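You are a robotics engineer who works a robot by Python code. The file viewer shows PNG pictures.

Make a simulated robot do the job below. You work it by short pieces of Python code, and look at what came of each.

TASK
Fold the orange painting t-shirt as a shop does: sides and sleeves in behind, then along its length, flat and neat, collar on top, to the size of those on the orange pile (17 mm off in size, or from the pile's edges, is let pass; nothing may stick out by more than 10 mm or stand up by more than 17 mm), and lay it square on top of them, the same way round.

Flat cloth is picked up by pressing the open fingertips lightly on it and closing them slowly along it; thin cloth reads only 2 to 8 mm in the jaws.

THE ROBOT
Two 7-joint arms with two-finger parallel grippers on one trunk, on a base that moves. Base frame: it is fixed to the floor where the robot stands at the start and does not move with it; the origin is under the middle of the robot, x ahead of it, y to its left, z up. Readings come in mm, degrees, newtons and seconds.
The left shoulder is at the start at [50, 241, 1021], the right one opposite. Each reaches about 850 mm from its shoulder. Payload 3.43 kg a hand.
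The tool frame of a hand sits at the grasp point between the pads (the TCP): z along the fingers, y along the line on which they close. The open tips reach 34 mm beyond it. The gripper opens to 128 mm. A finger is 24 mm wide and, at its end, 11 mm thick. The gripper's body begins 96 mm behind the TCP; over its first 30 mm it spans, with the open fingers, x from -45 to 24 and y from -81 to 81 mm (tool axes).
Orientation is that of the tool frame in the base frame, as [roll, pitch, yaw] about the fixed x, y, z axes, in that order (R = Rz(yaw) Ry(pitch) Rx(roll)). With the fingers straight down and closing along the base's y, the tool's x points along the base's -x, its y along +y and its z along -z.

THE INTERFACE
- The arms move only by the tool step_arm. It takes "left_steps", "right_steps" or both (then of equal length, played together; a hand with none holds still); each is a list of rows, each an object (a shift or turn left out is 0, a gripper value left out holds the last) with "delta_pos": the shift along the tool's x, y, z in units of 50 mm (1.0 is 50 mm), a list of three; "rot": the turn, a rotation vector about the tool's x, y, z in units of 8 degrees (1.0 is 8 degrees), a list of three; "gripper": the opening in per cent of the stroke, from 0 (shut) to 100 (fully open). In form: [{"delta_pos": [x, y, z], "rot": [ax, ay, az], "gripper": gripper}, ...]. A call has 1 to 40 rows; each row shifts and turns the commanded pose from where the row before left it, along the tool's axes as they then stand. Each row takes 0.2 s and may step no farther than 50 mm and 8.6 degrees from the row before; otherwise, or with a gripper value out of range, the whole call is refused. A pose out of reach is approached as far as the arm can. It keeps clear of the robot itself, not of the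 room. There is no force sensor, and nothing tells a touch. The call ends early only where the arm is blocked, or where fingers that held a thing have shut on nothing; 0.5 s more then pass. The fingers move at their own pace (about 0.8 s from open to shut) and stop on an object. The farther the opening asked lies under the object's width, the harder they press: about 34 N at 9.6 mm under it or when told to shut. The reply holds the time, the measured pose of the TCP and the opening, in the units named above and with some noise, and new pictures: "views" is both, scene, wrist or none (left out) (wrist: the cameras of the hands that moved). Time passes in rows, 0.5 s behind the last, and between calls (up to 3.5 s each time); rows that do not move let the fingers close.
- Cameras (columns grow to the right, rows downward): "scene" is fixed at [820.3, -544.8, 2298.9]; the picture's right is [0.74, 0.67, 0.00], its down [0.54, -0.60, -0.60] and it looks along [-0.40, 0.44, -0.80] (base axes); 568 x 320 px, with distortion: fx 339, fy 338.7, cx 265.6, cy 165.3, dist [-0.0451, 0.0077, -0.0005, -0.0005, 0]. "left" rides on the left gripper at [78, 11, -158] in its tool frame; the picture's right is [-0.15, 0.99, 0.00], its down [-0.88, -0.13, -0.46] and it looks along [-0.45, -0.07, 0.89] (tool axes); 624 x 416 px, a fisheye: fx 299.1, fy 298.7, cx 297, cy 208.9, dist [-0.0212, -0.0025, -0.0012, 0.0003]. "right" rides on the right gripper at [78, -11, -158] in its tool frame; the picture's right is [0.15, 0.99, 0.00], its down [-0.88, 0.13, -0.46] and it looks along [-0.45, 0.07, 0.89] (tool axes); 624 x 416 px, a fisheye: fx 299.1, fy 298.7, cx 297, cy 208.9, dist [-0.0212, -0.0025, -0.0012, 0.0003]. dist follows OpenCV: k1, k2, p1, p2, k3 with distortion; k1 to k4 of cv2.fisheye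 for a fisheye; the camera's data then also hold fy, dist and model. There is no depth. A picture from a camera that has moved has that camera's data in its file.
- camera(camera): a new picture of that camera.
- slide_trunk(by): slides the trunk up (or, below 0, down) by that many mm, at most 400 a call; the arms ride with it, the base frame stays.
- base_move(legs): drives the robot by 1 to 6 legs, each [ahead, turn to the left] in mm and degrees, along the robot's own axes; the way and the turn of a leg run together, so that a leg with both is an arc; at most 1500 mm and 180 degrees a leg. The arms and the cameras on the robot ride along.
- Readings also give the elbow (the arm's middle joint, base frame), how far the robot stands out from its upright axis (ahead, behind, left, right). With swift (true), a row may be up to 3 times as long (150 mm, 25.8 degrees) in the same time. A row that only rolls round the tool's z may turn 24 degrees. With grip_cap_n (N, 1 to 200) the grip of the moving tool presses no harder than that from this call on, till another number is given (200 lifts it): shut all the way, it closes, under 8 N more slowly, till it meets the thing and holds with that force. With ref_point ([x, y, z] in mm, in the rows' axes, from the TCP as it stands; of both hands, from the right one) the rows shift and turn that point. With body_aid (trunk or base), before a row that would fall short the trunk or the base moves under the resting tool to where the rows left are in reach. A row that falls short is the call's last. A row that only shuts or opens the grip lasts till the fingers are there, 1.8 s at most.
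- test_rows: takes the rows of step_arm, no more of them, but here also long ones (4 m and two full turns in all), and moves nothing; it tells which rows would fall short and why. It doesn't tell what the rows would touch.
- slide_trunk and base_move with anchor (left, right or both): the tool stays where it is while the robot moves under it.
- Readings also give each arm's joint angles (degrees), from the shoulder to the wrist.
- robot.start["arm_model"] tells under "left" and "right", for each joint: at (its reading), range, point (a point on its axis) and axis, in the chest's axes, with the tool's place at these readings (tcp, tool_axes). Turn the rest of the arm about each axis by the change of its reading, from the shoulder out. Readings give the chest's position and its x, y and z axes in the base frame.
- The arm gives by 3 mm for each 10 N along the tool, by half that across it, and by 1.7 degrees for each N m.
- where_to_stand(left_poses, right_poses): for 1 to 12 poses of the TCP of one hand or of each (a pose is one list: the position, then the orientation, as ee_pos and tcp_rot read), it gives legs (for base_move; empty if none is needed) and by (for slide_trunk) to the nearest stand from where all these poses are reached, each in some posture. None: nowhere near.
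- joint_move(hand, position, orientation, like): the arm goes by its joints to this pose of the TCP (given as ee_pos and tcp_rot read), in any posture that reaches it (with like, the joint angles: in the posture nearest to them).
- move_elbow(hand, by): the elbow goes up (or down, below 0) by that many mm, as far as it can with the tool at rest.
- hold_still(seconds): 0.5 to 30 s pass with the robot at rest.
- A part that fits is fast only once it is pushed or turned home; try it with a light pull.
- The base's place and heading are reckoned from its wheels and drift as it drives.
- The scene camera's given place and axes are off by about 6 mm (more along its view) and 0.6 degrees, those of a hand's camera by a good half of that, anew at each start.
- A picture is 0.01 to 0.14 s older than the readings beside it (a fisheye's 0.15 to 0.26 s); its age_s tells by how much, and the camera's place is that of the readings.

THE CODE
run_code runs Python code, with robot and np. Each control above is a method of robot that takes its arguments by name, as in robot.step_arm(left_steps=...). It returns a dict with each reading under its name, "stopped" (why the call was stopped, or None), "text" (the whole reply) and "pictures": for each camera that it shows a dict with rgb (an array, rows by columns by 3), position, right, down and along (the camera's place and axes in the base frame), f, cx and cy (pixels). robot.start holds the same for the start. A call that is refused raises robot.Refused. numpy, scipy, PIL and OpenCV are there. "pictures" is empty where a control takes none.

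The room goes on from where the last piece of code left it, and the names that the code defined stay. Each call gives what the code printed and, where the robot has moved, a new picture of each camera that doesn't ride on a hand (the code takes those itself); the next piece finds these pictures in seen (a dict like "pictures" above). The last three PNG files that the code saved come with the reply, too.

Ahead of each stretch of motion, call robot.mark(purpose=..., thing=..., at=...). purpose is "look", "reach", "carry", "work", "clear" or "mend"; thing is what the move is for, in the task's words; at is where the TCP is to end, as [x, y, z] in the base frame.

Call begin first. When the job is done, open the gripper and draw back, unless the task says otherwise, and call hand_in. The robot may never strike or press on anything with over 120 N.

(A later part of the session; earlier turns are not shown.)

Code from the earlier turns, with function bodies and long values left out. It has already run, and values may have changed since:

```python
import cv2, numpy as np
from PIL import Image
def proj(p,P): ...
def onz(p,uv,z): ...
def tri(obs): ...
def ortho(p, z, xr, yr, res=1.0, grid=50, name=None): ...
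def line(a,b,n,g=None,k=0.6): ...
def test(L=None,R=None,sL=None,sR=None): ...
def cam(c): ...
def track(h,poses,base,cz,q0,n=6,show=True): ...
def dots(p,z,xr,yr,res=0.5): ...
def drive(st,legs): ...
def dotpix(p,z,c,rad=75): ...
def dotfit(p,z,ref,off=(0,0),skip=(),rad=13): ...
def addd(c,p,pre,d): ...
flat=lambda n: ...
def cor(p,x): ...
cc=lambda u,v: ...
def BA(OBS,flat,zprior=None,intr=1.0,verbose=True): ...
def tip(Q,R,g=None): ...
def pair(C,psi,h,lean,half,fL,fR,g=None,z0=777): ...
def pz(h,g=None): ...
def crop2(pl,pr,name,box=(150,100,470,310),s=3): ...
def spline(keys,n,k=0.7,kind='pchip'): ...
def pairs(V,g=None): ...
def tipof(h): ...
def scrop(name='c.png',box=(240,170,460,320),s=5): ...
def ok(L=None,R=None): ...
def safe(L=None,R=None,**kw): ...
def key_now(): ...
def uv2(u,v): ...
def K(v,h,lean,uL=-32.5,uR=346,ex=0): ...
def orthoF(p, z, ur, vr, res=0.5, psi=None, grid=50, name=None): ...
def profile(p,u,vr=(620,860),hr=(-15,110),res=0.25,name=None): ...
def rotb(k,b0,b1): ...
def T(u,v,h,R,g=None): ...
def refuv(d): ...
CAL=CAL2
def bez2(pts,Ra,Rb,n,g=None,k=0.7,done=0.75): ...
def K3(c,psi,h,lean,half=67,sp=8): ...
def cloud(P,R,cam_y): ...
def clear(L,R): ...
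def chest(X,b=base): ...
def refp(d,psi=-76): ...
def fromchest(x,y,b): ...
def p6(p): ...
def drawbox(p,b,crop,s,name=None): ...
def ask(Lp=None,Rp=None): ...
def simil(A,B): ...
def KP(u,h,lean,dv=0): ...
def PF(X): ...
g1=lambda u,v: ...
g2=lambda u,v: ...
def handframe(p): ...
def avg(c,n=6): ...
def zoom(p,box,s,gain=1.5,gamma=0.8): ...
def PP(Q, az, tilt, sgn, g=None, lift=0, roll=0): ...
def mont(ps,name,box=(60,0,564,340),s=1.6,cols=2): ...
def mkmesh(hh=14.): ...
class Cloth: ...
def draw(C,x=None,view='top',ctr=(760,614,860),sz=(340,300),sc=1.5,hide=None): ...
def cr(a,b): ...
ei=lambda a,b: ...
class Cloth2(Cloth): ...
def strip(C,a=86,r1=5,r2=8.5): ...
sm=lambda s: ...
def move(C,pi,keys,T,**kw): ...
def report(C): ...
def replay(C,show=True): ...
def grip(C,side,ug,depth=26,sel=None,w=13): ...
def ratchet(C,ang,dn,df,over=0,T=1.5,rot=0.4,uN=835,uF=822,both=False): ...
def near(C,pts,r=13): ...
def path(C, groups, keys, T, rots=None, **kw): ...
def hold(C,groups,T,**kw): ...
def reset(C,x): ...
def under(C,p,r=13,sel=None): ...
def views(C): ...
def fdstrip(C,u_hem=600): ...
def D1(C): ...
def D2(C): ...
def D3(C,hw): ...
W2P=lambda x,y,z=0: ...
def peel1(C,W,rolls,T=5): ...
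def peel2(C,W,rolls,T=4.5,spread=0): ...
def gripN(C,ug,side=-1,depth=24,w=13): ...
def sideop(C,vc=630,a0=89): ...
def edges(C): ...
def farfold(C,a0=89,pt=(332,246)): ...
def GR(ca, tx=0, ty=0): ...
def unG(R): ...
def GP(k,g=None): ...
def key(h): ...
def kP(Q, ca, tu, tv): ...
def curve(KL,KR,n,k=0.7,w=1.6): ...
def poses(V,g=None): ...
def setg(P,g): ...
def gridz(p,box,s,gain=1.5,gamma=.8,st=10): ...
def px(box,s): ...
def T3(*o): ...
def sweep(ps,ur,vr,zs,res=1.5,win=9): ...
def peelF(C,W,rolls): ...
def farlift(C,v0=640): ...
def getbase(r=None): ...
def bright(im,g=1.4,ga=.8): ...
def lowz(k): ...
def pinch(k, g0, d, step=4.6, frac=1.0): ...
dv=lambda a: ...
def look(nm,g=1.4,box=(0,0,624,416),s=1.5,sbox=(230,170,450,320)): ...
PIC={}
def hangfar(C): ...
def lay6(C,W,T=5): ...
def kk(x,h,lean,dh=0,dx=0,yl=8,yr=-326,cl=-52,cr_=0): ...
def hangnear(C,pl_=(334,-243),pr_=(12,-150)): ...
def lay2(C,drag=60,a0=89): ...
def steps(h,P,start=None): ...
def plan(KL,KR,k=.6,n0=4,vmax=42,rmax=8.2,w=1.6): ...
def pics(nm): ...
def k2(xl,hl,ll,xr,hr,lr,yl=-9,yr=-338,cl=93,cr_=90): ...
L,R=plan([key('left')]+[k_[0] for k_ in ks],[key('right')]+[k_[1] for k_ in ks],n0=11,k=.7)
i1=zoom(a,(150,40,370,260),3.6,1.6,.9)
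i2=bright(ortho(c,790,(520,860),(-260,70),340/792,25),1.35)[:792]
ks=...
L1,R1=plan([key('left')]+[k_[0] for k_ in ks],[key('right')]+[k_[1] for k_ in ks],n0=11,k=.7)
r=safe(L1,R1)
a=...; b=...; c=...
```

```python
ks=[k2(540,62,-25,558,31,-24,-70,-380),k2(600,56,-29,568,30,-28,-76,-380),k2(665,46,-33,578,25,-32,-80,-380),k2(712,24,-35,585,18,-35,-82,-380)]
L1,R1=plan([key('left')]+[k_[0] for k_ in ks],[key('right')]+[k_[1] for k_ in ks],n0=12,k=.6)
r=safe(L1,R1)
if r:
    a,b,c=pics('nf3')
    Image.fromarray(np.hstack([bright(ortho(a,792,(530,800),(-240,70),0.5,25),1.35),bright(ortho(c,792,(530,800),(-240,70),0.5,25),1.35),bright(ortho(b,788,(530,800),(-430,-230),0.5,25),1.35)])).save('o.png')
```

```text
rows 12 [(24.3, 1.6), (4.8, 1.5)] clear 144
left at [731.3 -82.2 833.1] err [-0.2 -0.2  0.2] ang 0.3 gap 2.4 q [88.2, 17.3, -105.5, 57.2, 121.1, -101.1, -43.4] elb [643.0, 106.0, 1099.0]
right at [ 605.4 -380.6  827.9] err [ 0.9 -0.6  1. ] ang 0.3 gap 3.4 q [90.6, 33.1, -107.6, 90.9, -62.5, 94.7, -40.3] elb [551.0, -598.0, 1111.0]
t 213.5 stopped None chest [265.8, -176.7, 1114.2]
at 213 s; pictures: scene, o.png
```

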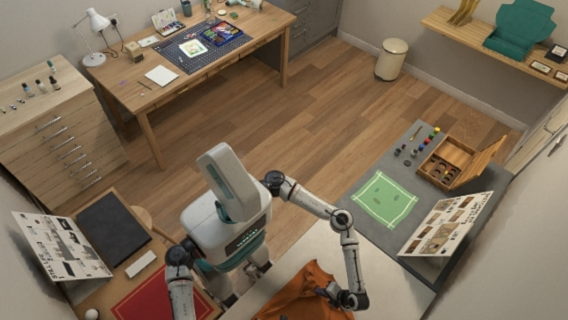

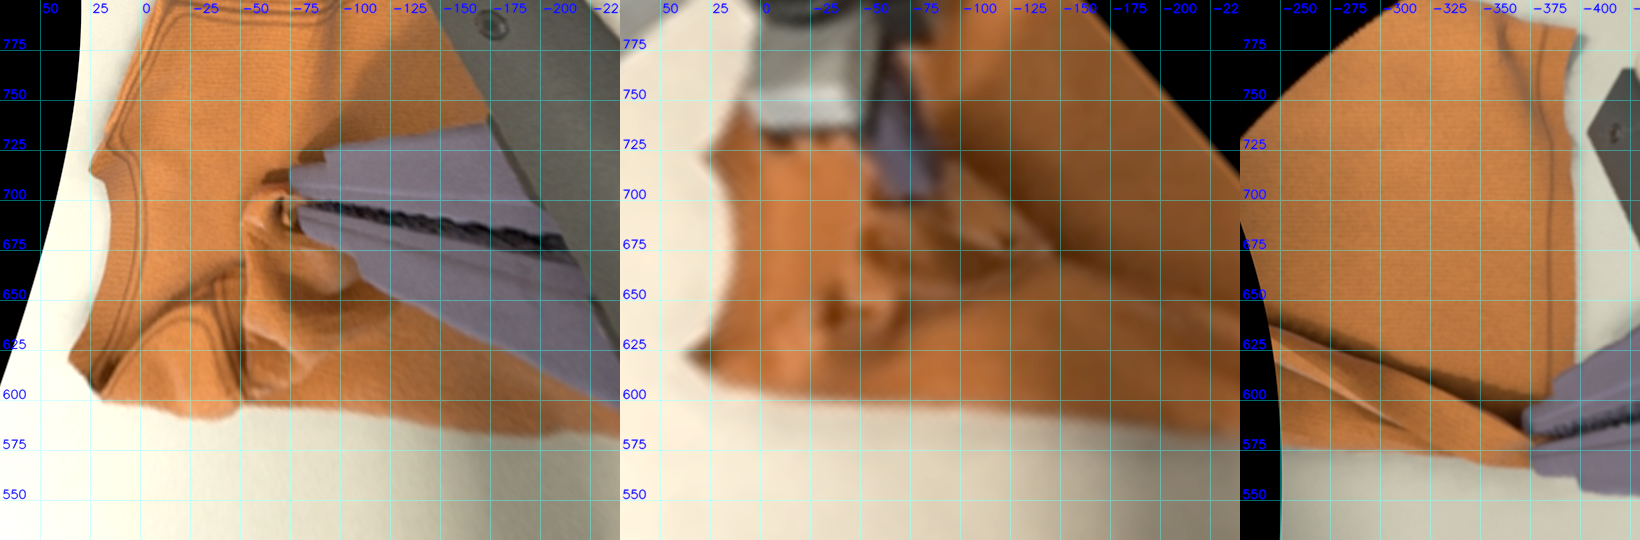

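```python
ks=[k2(682,62,-33,582,24,-33,-78,-380),k2(628,108,-29,574,30,-30,-72,-380),k2(588,115,-27,566,32,-28,-70,-380),k2(622,88,-29,570,28,-31,-74,-380),k2(660,55,-33,576,22,-34,-78,-380),k2(680,24,-35,579,18,-35,-80,-380)]
L1,R1=plan([key('left')]+[k_[0] for k_ in ks],[key('right')]+[k_[1] for k_ in ks],n0=15,k=.6)
r=safe(L1,R1)
if r:
    a,b,c=pics('nf4')
    Image.fromarray(np.hstack([bright(ortho(a,792,(530,760),(-240,70),0.5,25),1.35),bright(ortho(c,792,(530,760),(-240,70),0.5,25),1.35),bright(ortho(b,788,(530,760),(-430,-230),0.5,25),1.35)])).save('o.png')
```

```text
rows 15 [(30.0, 1.8), (5.9, 2.0)] clear 145
left at [699.2 -80.  832.9] err [-0.3  0.   0. ] ang 0.3 gap 2.4 q [89.2, 22.7, -105.1, 69.9, 121.4, -97.7, -36.9] elb [638.0, 135.0, 1101.0]
right at [ 599.3 -379.7  827.6] err [0.8 0.3 0.7] ang 0.1 gap 3.4 q [90.7, 33.6, -107.3, 92.5, -62.5, 94.8, -39.3] elb [549.0, -600.0, 1109.0]
t 216.9 stopped None chest [266.0, -176.8, 1111.0]
at 217 s; pictures: scene, o.png
```

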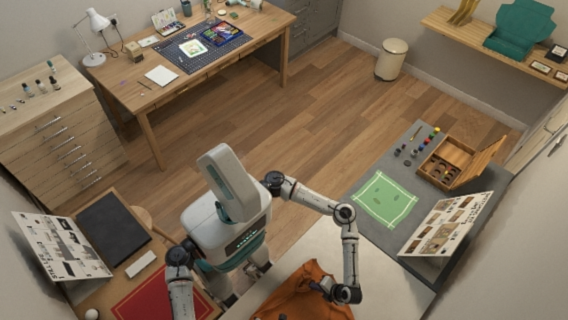

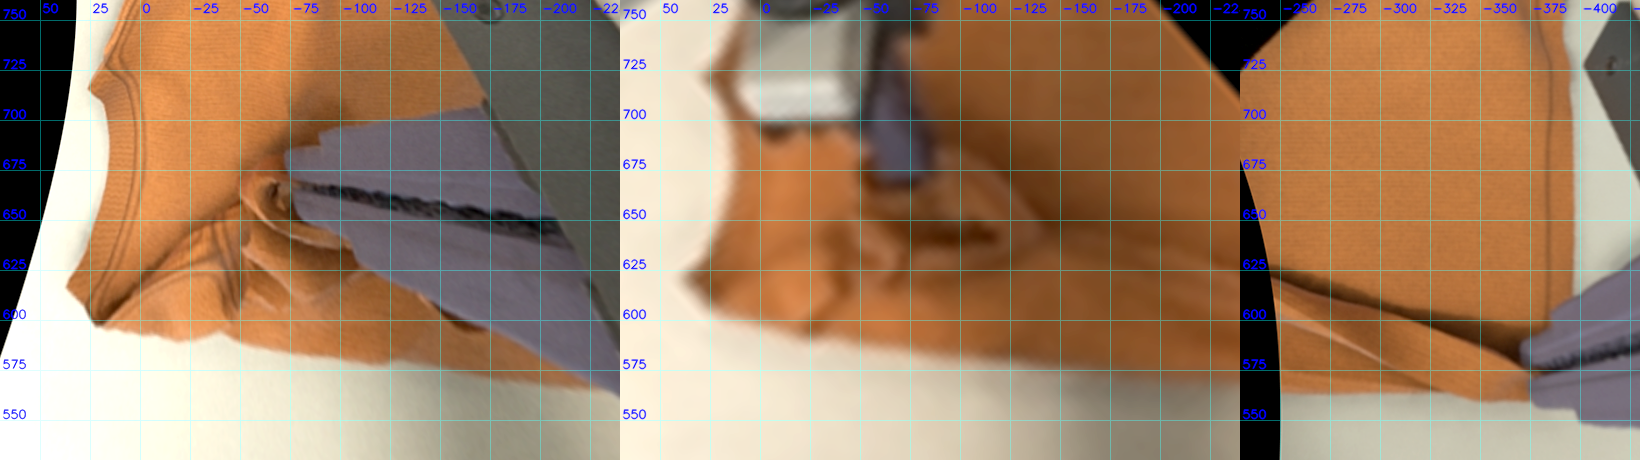

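```python
kl,kr=key('left'),key('right')
rel=lambda k_,i:k_+np.array([2.5*i,0,3.0*i,0,0,0])
L1=[GP(rel(kl,i),g) for i,g in ((1,22),(2,44),(3,48))]; R1=[GP(rel(kr,i),g) for i,g in ((1,22),(2,44),(3,48))]
kl,kr=rel(kl,3),rel(kr,3)
L2,R2=plan([kl,kl+[28,0,26,0,4,0],np.r_[735,-55,875,88,-14,0],np.r_[738,-22,885,82,0,0]],[kr,kr+[28,0,26,0,4,0],np.r_[675,-340,875,89,-14,0],np.r_[725,-290,885,87,0,0]],k=.6,n0=10)
n=len(L2); g_=list(np.interp(np.arange(n),[2,n-2],[48,76]))
robot.mark(purpose='mend',thing='pleat across the orange t-shirt, smoothed out',at=[738.,-22.,815.])
r=safe(L1+setg(L2,g_),R1+setg(R2,g_))
if r:
    a,b,c=pics('st0')
    Image.fromarray(np.hstack([bright(ortho(a,786,(530,960),(-230,70),0.6,25),1.35),bright(ortho(b,786,(530,960),(-440,-130),0.6,25),1.35),bright(ortho(c,786,(530,960),(-340,70),0.6,25),1.35)])).save('o.png')
```

```text
rows 10 [(17.8, 5.8), (25.0, 5.5)] clear 108
left at [737.8 -22.8 919.9] err [-0.2 -0.8  0.9] ang 0.2 gap 76.5 q [107.4, 42.7, -104.3, 102.9, 101.7, -85.0, -35.0] elb [584.0, 235.0, 1178.0]
right at [ 725.9 -289.4  919.5] err [0.9 0.6 0.5] ang 0.3 gap 75.8 q [104.8, 22.4, -101.5, 91.8, -76.2, 83.9, -24.9] elb [571.0, -546.0, 1182.0]
t 220.0 stopped None chest [266.0, -176.8, 1111.2]
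at 220 s; pictures: scene, o.png
```

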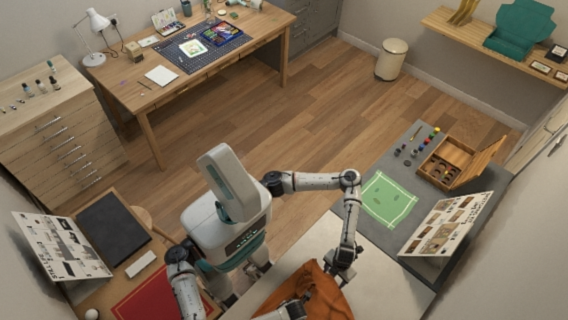

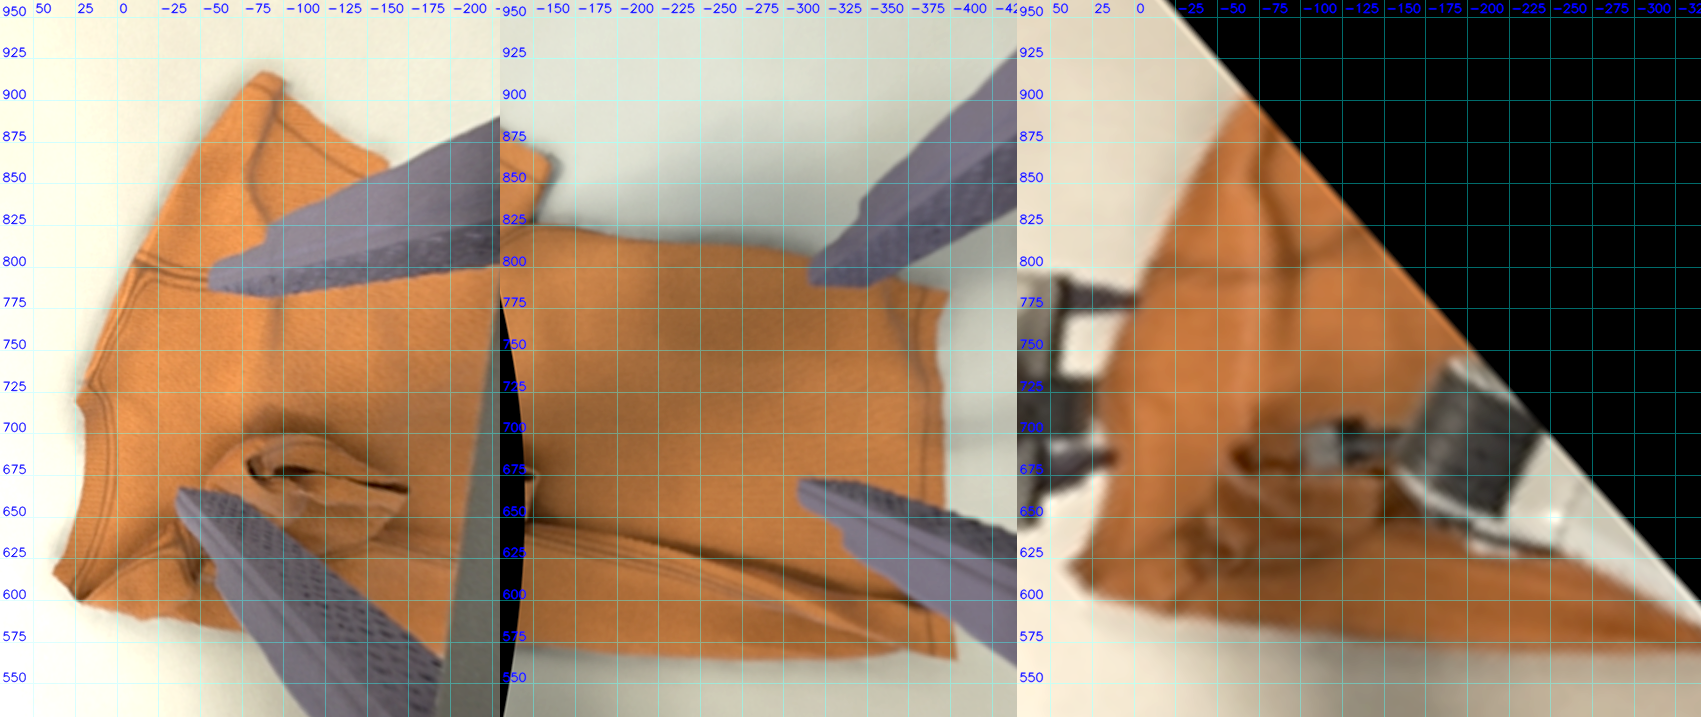

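```python
a=cor(avg('left',10),CAL['left']); b=cor(avg('right',10),CAL['right']); PIC['st0']=(a,b,c)
i1=bright(ortho(a,795,(560,730),(-190,45),0.22,0),1.6,.9); i2=bright(ortho(b,790,(540,710),(-420,-220),0.22,0),1.7,.9)
Image.fromarray(np.hstack([i1,i2])).save('o.png'); print(a['position'],b['position'])
def wpx(p,x,y,z): return proj(p,[x,y,z])[0]
for nm,(xa,ya),(xc,yc) in (('cuff low tip',(666,-175),(668,-160)),):
    print(nm,tri([(a,wpx(a,xa,ya,786)),(b,wpx(b,673,-153,786))]))
```

```text
[ 761.    50.9 1074. ] [ 718.5 -210.3 1079.1]
cuff low tip (array([ 675.1, -157.1,  808.8]), [array([ 1.3, -0.2]), array([-1.6, -0.4])])
at 220 s; pictures: o.png
```

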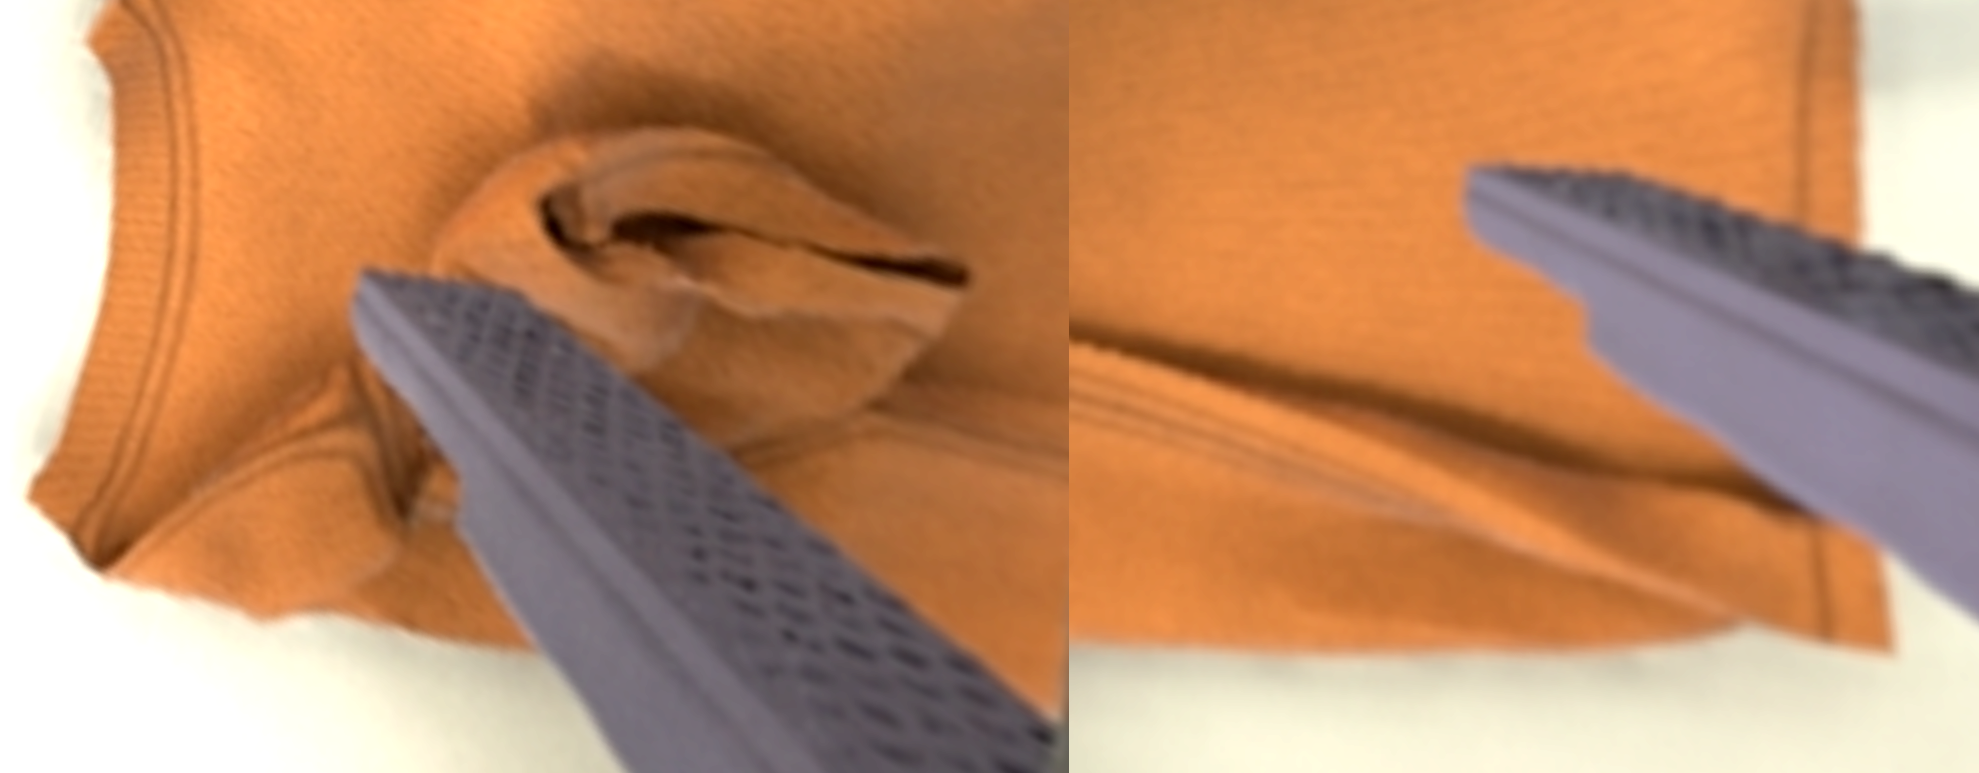

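```python
dl=np.r_[740,-24,781.2,82,0,0]; dr=np.r_[725,-290,781.0,87,0,0]
L,R=plan([key('left'),dl+[0,0,25,0,0,0],dl],[key('right'),dr+[0,0,25,0,0,0],dr],n0=7,k=.9)
L2,R2=plan([dl,dl+[2,25,0,3,0,0]],[dr,dr+[0,-3,0,0,0,0]],n0=6,k=.7)
r=safe(L+L2,R+R2)
if r:
    a,b,c=pics('st1')
    Image.fromarray(np.hstack([bright(ortho(a,786,(560,960),(-200,90),0.6,25),1.35),bright(ortho(c,786,(560,960),(-300,90),0.6,25),1.35)])).save('o.png')
```

```text
rows 7 [(22.3, 0.0), (22.3, 0.0)] clear 106
rows 6 [(5.6, 0.7), (0.7, 0.0)] clear 109
left at [741.8   0.8 816.7] err [-0.2 -0.2  1.5] ang 0.3 gap 76.5 q [97.3, 45.2, -110.3, 102.4, 92.0, -73.8, -34.1] elb [584.0, 245.0, 1134.0]
right at [ 725.7 -291.2  817.3] err [0.7 1.8 2.3] ang 0.5 gap 75.8 q [95.9, 21.5, -108.4, 91.8, -84.6, 73.3, -23.7] elb [580.0, -543.0, 1136.0]
t 222.9 stopped None chest [265.5, -176.7, 1111.4]
at 223 s; pictures: scene, o.png
```

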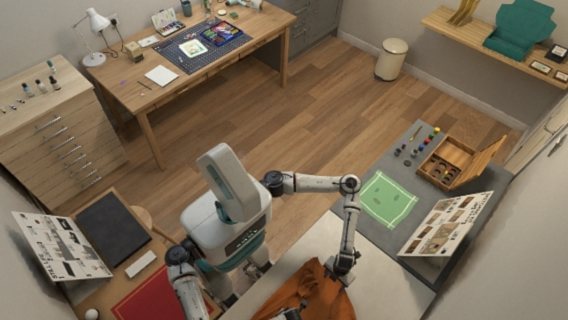

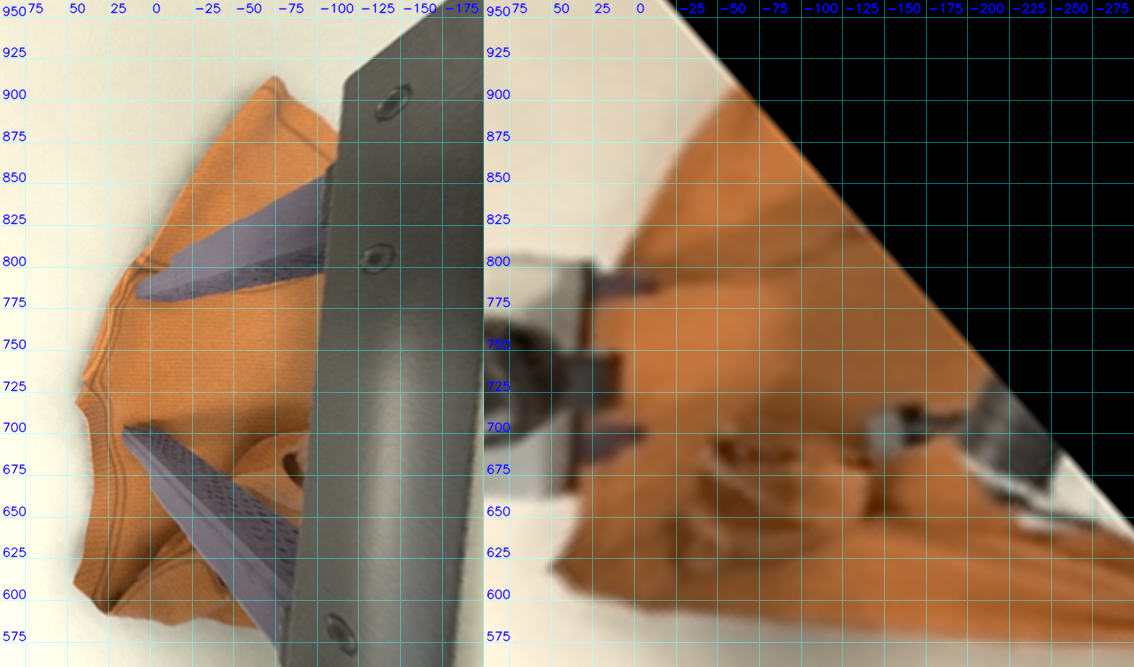

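```python
kl,kr=key('left'),key('right')
L,R=plan([kl,kl+[0,0,22,0,0,0],np.r_[715,-45,848,82,0,0],np.r_[684,-98,850,80,0,0]],[kr,kr+[0,0,22,0,0,0],np.r_[660,-335,842,87,-4,0],np.r_[580,-388,842,87,-8,0]],n0=10,k=.7)
n=len(L); g_=list(np.interp(np.arange(n),[2,n-2],[76,54]))
robot.mark(purpose='mend',thing='near cuff and hem corner of the orange t-shirt, turned flat',at=[684.,-98.,831.])
r=safe(setg(L,g_),setg(R,g_))
if r:
    a,b,c=pics('cf0')
    Image.fromarray(np.hstack([gridz(a,(210,60,380,250),4.5,1.6,.9,20),gridz(b,(230,20,400,210),4.5,1.8,.9,20)])).save('l.png'); print(a['position'],b['position'])
```

```text
rows 10 [(24.5, 1.2), (32.7, 1.6)] clear 133
left at [683.7 -98.5 884.4] err [-0.3 -0.5  0.4] ang 0.3 gap 54.1 q [103.5, 33.1, -104.1, 110.3, 98.4, -80.2, -19.8] elb [613.0, 189.0, 1170.0]
right at [ 585.4 -387.7  876.6] err [0.7 0.3 0.9] ang 0.4 gap 54.1 q [105.6, 47.8, -107.8, 123.5, -77.2, 81.9, -19.9] elb [491.0, -656.0, 1165.0]
t 225.5 stopped None chest [266.0, -176.7, 1111.0]
[ 709.6  -25.7 1038.3] [ 599.1 -308.9 1036.2]
at 225 s; pictures: scene, l.png
```

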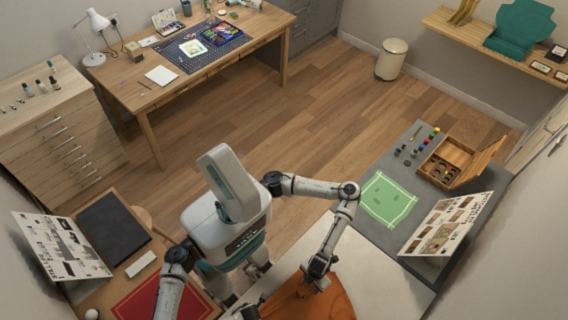

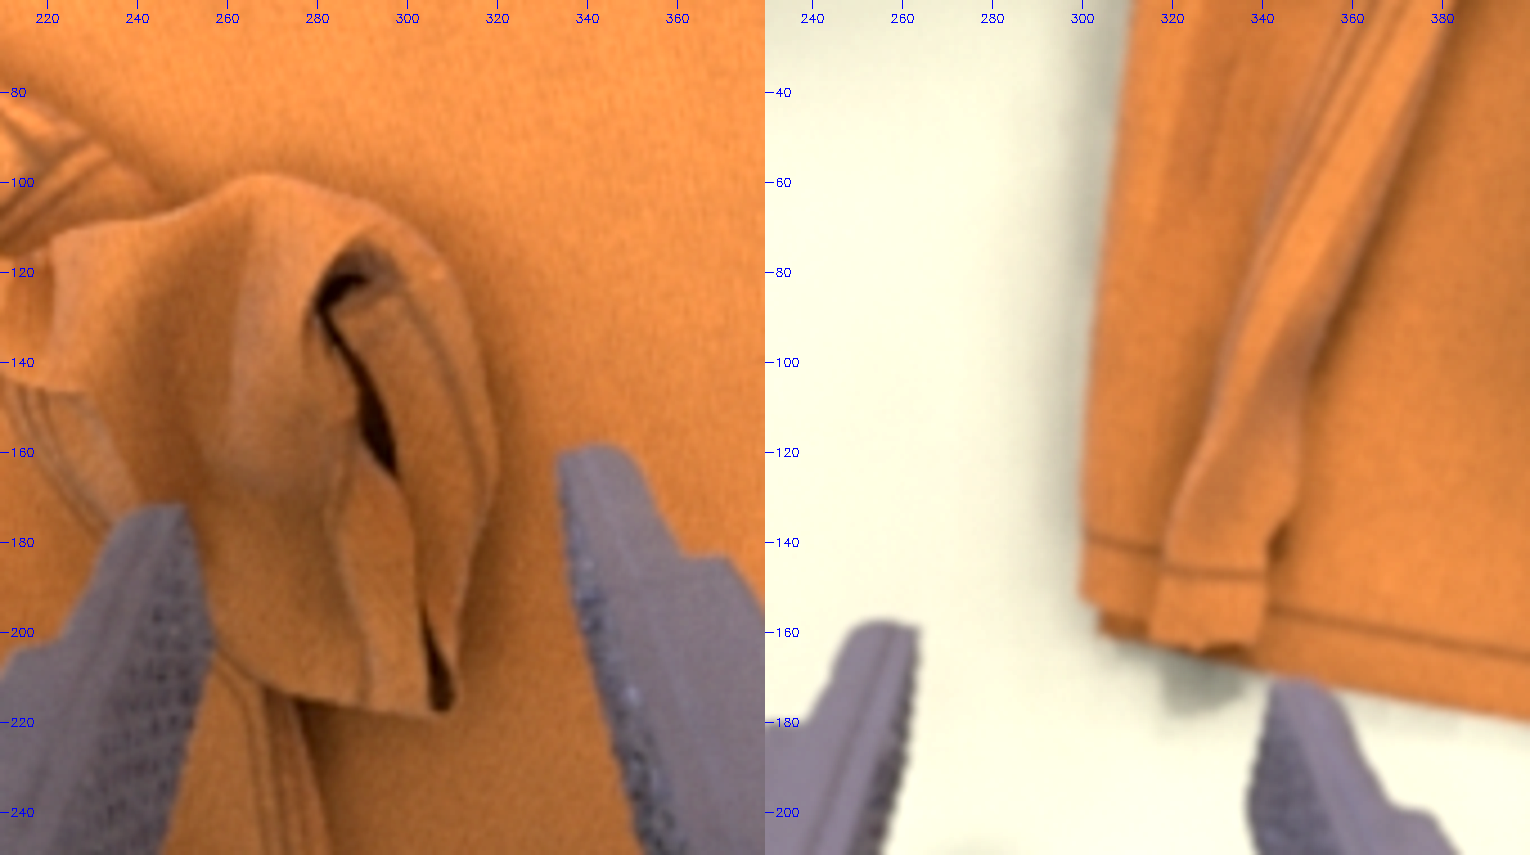

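```python
a0,b0,_=PIC['st0']
print('hem corner',tri([(b0,wpx(b0,566,-401.5,790)),(b,(315,162))]))
print('hem stitch',tri([(b0,wpx(b0,569,-388,790)),(b,(318.5,145.5))]))
print('hem fold end',onz(b,(299.5,152),788),onz(b,(304,160),784),'curl far',[onz(b,(339,162),z)[0] for z in (790,800)])
print('edge',[onz(b,uv,z)[0].round() for uv,z in (((330,108),805),((345,60),800),((362,25),797))])
for nm,uv in (('low tip',(309,218)),('slit top',(281,127)),('slit mid',(297,160)),('far bulge',(320,160)),('top bulge',(268,99)),('near ridge',(262,150)),('near ridge2',(284,180)),('pleat',(222,125))):
    print(nm,[onz(a,uv,z)[0].round() for z in (795,810,820)])
a1=PIC['st1'][0]
print('slit top',tri([(a1,wpx(a1,681,-80,786)),(a,(281,126))]))
```

```text
hem corner (array([ 588.1, -375.8,  830.9]), [array([0.6, 1.1]), array([-0.8, -1.7])])
hem stitch (array([ 589.5, -364.2,  829.3]), [array([0.2, 0.3]), array([-0.3, -0.5])])
hem fold end [[ 572.2 -384.   788. ]] [[ 576.5 -392.1  784. ]] curl far [array([ 607.5, -387.2,  790. ]), array([ 607.1, -384. ,  800. ])]
edge [array([ 594., -339.,  805.]), array([ 601., -300.,  800.]), array([ 610., -268.,  797.])]
low tip [array([ 677., -160.,  795.]), array([ 679., -152.,  810.]), array([ 681., -146.,  820.])]
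slit top [array([681., -71., 795.]), array([683., -68., 810.]), array([684., -66., 820.])]
slit mid [array([ 684., -103.,  795.]), array([686., -98., 810.]), array([687., -95., 820.])]
far bulge [array([ 703., -109.,  795.]), array([ 703., -104.,  810.]), array([ 704., -100.,  820.])]
top bulge [array([679., -45., 795.]), array([681., -44., 810.]), array([682., -43., 820.])]
near ridge [array([659., -85., 795.]), array([662., -81., 810.]), array([664., -79., 820.])]
near ridge2 [array([ 668., -117.,  795.]), array([ 670., -111.,  810.]), array([ 672., -107.,  820.])]
pleat [array([635., -52., 795.]), array([640., -51., 810.]), array([643., -50., 820.])]
slit top (array([683.3, -71. , 795.6]), [array([-2.6, -0.4]), array([2.5, 0.3])])
at 225 s; pictures: none, as the robot has not moved
```

```python
def face(x,y,z,ca,g,lean=0):
    d=dv(ca-90); return np.r_[np.array([x,y])+d*g/2,z,ca,lean,0]
KL=[key('left'),face(630,-72,822,73,80),face(634,-72,797,71,80),face(680,-86,793,70,80),face(735,-106,792.5,70,80),face(762,-114,800,72,80),face(785,-112,850,78,80)]
KR=[key('right'),face(562,-372,826,87,54,-6),face(575,-370,808,87,54,-4),face(605,-368,798,87,54,-2),face(645,-366,794,87,54,0),face(670,-364,800,87,54,0),face(695,-360,850,87,54,0)]
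L,R=plan(KL,KR,n0=20,k=.4); n=len(L)
r=safe(setg(L,80),setg(R,54))
if r:
    a,b,c=pics('cf1')
    Image.fromarray(np.hstack([bright(ortho(a,790,(550,950),(-230,70),0.5,25),1.45),bright(ortho(b,787,(550,950),(-430,-230),0.5,25),1.45),bright(ortho(c,790,(550,950),(-260,70),0.5,25),1.35)])).save('o.png')
```

```text
rows 20 [(18.7, 1.9), (13.9, 1.0)] clear 111
left at [ 823.8 -120.7  885.4] err [-0.3 -0.4  1.4] ang 0.2 gap 80.2 q [99.2, 18.7, -103.4, 70.9, 101.8, -83.2, -46.6] elb [639.0, 114.0, 1153.0]
right at [ 722.7 -361.8  885. ] err [ 0.7 -0.4  1. ] ang 0.3 gap 54.1 q [103.0, 33.6, -105.2, 97.4, -80.0, 80.8, -30.6] elb [544.0, -599.0, 1165.0]
t 230.0 stopped None chest [265.9, -176.8, 1110.2]
at 230 s; pictures: scene, o.png
```

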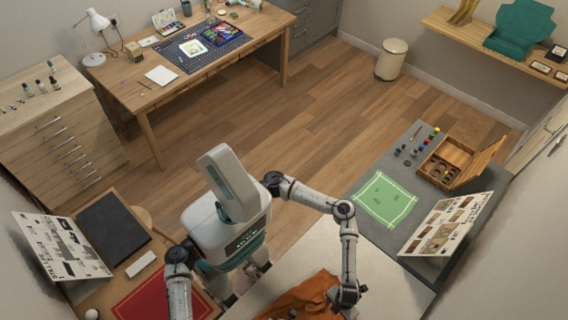

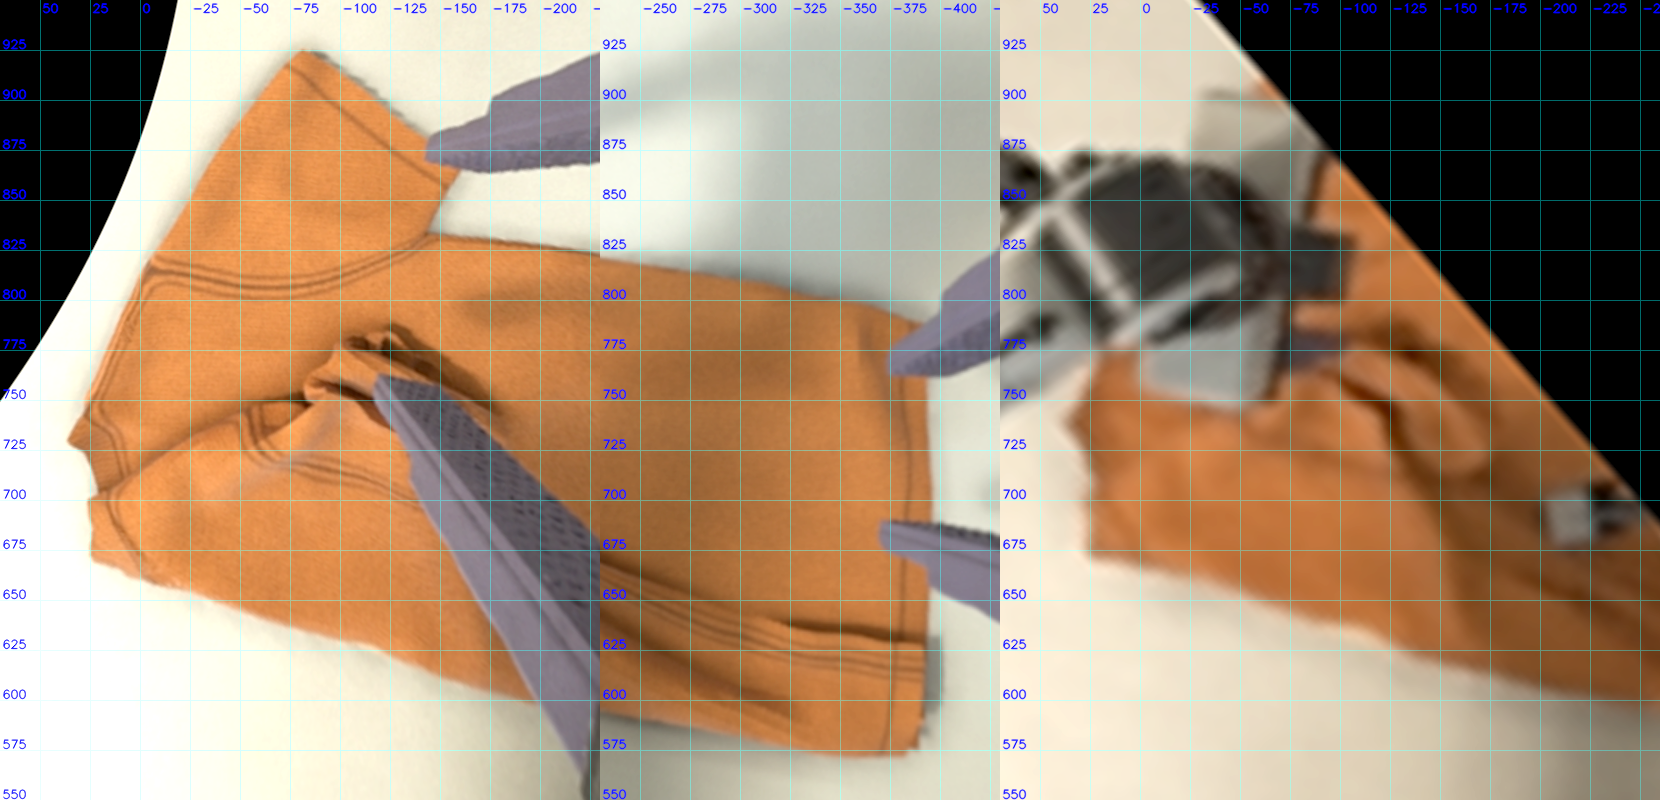

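```python
a=cor(avg('left',10),CAL['left']); c=cor(avg('scene',12),CAL['scene']); PIC['cf1']=(a,b,c)
i1=gridz(a,(170,90,310,260),5.2,1.7,.9,20); i2=bright(ortho(c,797,(680,820),(-200,-50),140/i1.shape[0],25),1.45)[:i1.shape[0]]
Image.fromarray(np.hstack([i1,i2])).save('l.png'); print(a['position'],b['position'])
```

```text
[ 853.   -48.5 1038.9] [ 715.3 -282.7 1044.8]
at 230 s; pictures: l.png
```

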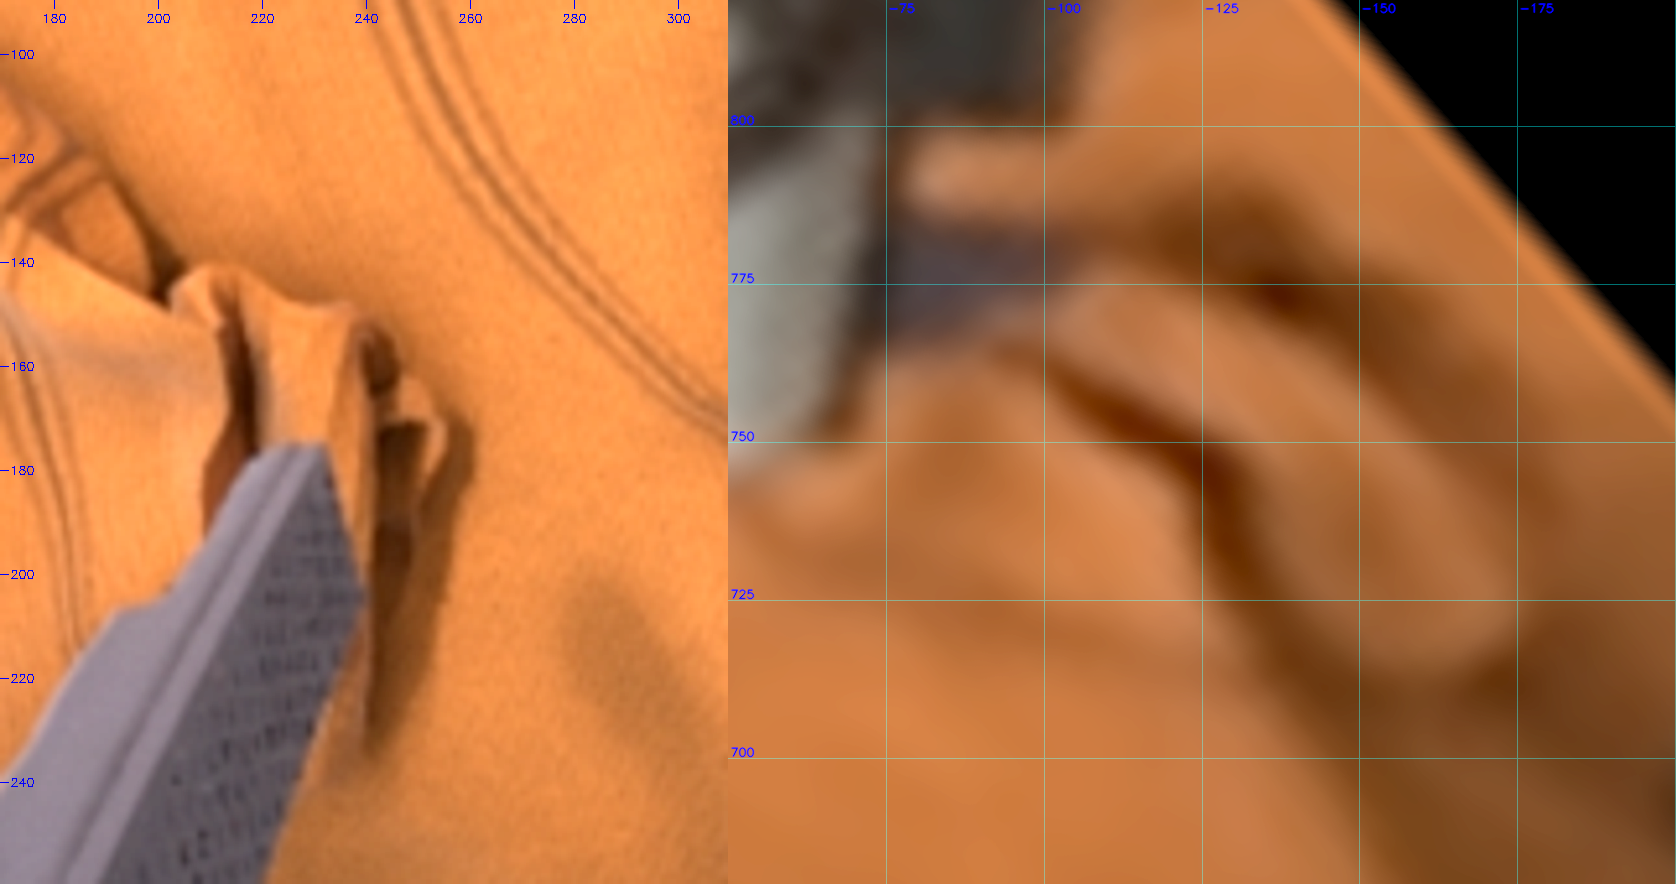

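```python
L,_=plan([key('left'),np.r_[795,-114,848,82,-5,0],np.r_[778,-110,832,85,-10,0]],None,n0=5,k=.8)
robot.mark(purpose='mend',thing='near sleeve of the orange t-shirt, to refold it',at=[765.,-110.,820.])
r=safe(setg(L,[66,52,44,44,44][:len(L)]),None)
if r:
    a2=cor(avg('left',10),CAL['left']); PIC['cf2']=a2
    Image.fromarray(np.hstack([gridz(a2,(220,100,370,270),5,1.7,.9,20)])).save('l.png'); print(a2['position'])
```

```text
rows 5 [(12.2, 3.5)] clear None
left at [ 783.4 -110.5  866.1] err [-0.5 -0.5  0.6] ang 0.2 gap 44.2 q [96.2, 20.5, -102.6, 72.3, 106.8, -87.6, -40.0] elb [639.0, 123.0, 1138.0]
t 231.3 stopped None chest [265.9, -176.7, 1110.2]
[ 828.8  -35.5 1014.3]
at 231 s; pictures: scene, l.png
```

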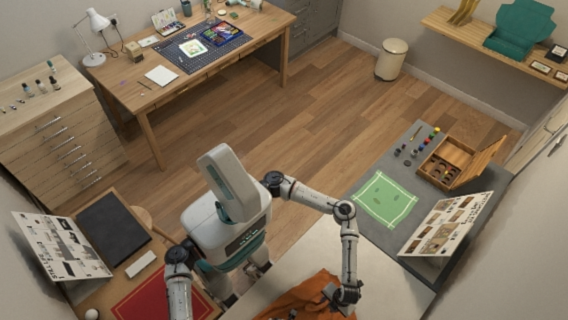

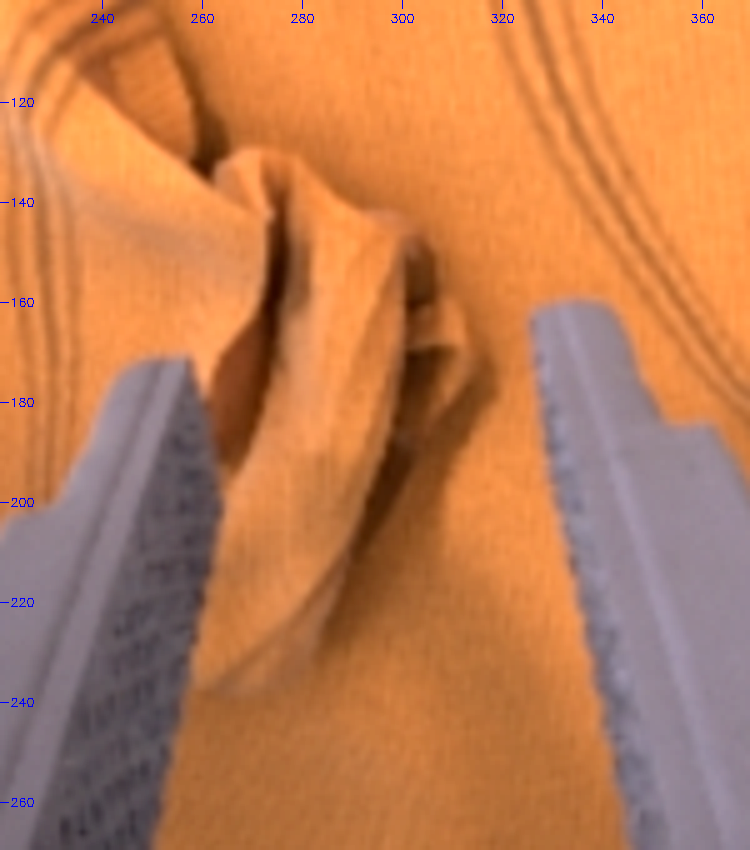

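```python
a1=PIC['cf1'][0]
for nm,u1,u2 in (('tip',(255,171.5),(313,170)),('tip2',(248,162.5),(309,160)),('inner',(242,171),(301,169)),('roll corner',(237,149),(299.5,145)),('ridge1',(212,151.5),(273,142.5)),('loop',(209,141),(269,130)),('low end',(239,236),(281,233)),('shoulder',(186,115),(246,101))):
    X,e=tri([(a1,u1),(a2,u2)]); print(nm,X.round(1),e)
Image.fromarray(np.hstack([gridz(a1,(225,140,275,200),12,2.0,.8,10),gridz(a2,(280,135,330,195),12,2.0,.8,10)])).save('l.png')
```

```text
tip [ 778.1 -130.8  766.5] [array([ 0.1, -0.2]), array([-0.1,  0.2])]
tip2 [ 779.6 -116.   780.7] [array([ 0.1, -0.3]), array([-0.2,  0.3])]
inner [ 773.5 -119.2  789.8] [array([-0.,  0.]), array([ 0., -0.])]
roll corner [776.3 -99.8 785.6] [array([-0.2,  0.4]), array([ 0.3, -0.4])]
ridge1 [759.2 -90.5 798.8] [array([-0.,  0.]), array([ 0., -0.])]
loop [752.3 -84.2 777.4] [array([-0.3,  0.5]), array([ 0.4, -0.5])]
low end [ 732.9 -190.4  771.7] [array([ 0.1, -0.2]), array([-0.2,  0.2])]
shoulder [747.5 -53.1 793.7] [array([-1.6,  2.2]), array([ 2.2, -2.1])]
at 231 s; pictures: l.png
```

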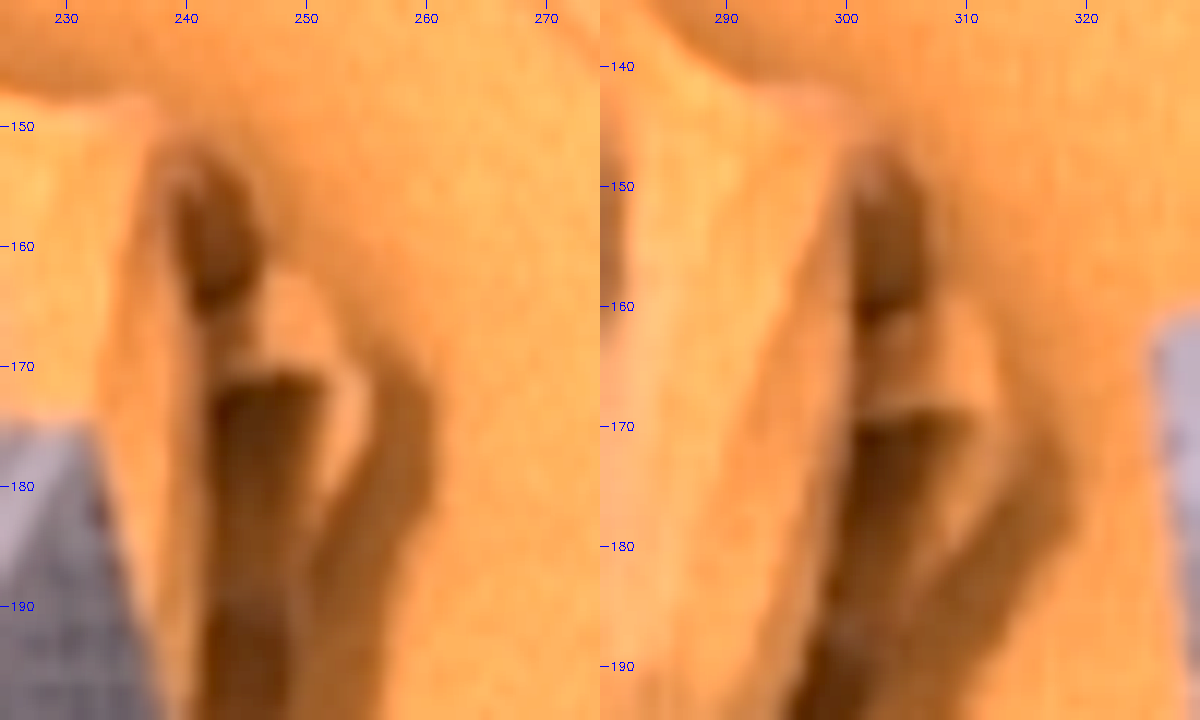

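```python
for nm,uv in (('tip',(313,170)),('tip top',(308,160)),('tip low',(306,182)),('bulge front',(300.5,170)),('bulge front top',(300,148)),('bulge front low',(296,195)),('valley',(275,160)),('shadow',(319,177))):
    print(nm,[onz(a2,uv,z)[0].round(1).tolist() for z in (785,795,805)])
c=cor(avg('scene',16),CAL['scene'])
i1=bright(ortho(a2,798,(700,820),(-190,-60),.2,10),1.6); i2=bright(ortho(c,798,(700,820),(-190,-60),.2,10),1.5)
Image.fromarray(np.hstack([i1,i2])).save('o.png')
```

```text
tip [[782.1, -123.6, 785.0], [784.1, -119.7, 795.0], [786.1, -115.9, 805.0]]
tip top [[779.9, -114.2, 785.0], [782.0, -110.7, 795.0], [784.1, -107.3, 805.0]]
tip low [[773.8, -133.4, 785.0], [776.2, -129.1, 795.0], [778.6, -124.9, 805.0]]
bulge front [[771.7, -121.9, 785.0], [774.2, -118.1, 795.0], [776.6, -114.3, 805.0]]
bulge front top [[775.7, -102.8, 785.0], [778.0, -99.9, 795.0], [780.3, -96.9, 805.0]]
bulge front low [[762.3, -144.3, 785.0], [765.2, -139.5, 795.0], [768.1, -134.8, 805.0]]
valley [[752.4, -109.3, 785.0], [755.7, -106.1, 795.0], [759.1, -102.9, 805.0]]
shadow [[785.7, -130.6, 785.0], [787.6, -126.4, 795.0], [789.5, -122.3, 805.0]]
at 231 s; pictures: o.png
```

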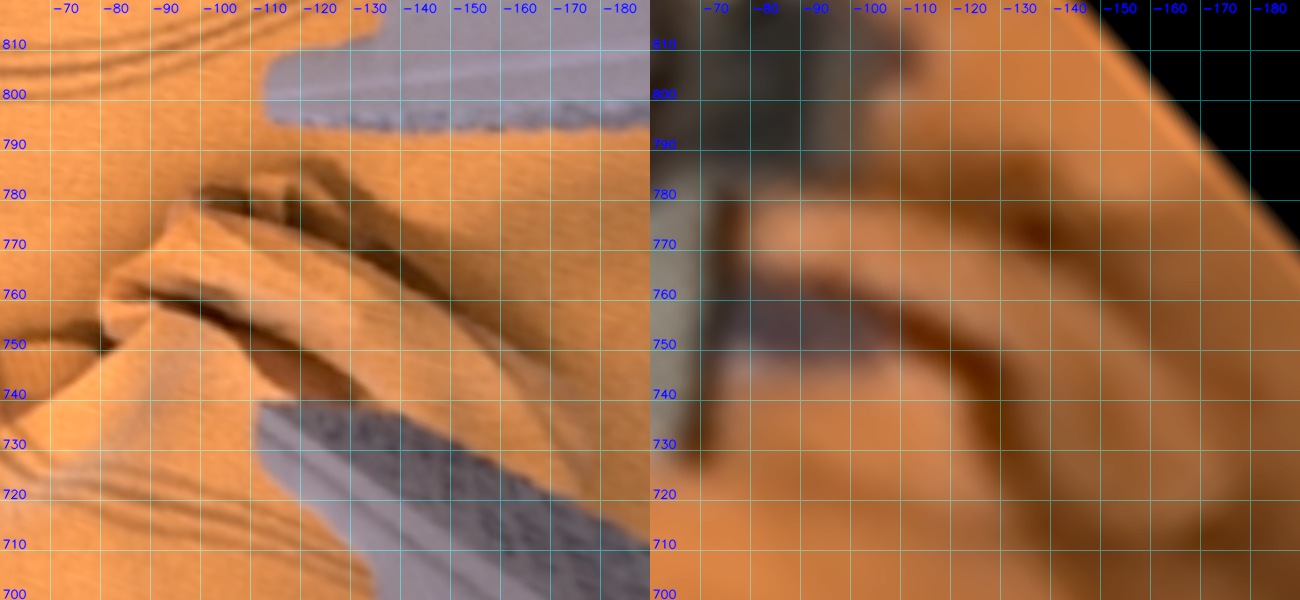

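```python
ca=75; ln=-10; d_=dv(ca-90); nf=np.array([771.,-108.])
def bite(g):
    R_=GR(ca,ln*d_[0],ln*d_[1]); zc=786.3+g/2*np.sin(np.radians(-ln))
    return np.r_[nf+d_*g/2,zc,ca,ln*d_[0],ln*d_[1]]
L,_=plan([key('left'),bite(30)+[2,0,18,0,0,0],bite(30)],None,n0=6,k=.9)
L=setg(L,30)+[GP(bite(max(g,5)),g) for g in (25,20,15,10,5)]+[GP(bite(4),0),GP(bite(3)+[0,0,.5,0,0,0],0)]
k_=bite(3); L2,_=plan([k_+[0,0,.5,0,0,0],k_+[-6,2,25,2,0,0],np.r_[745,-95,842,80,-12,0]],None,n0=5,k=.6)
r=safe(L+L2,None)
if r:
    a,b,c=pics('cf3')
    Image.fromarray(np.hstack([zoom(a,(140,30,400,240),3.3,1.6,.9),zoom(c,(280,250,380,320),9.9,1.3)])).save('l.png')
```

```text
rows 6 [(11.0, 3.8)] clear None
rows 5 [(16.3, 1.9)] clear None
left at [751.9 -95.7 875.8] err [-0.2 -0.7  0.5] ang 0.4 gap 2.4 q [97.7, 25.3, -102.7, 81.0, 108.6, -88.3, -41.9] elb [632.0, 149.0, 1146.0]
t 235.8 stopped None chest [265.9, -176.7, 1111.8]
at 236 s; pictures: scene, l.png
```

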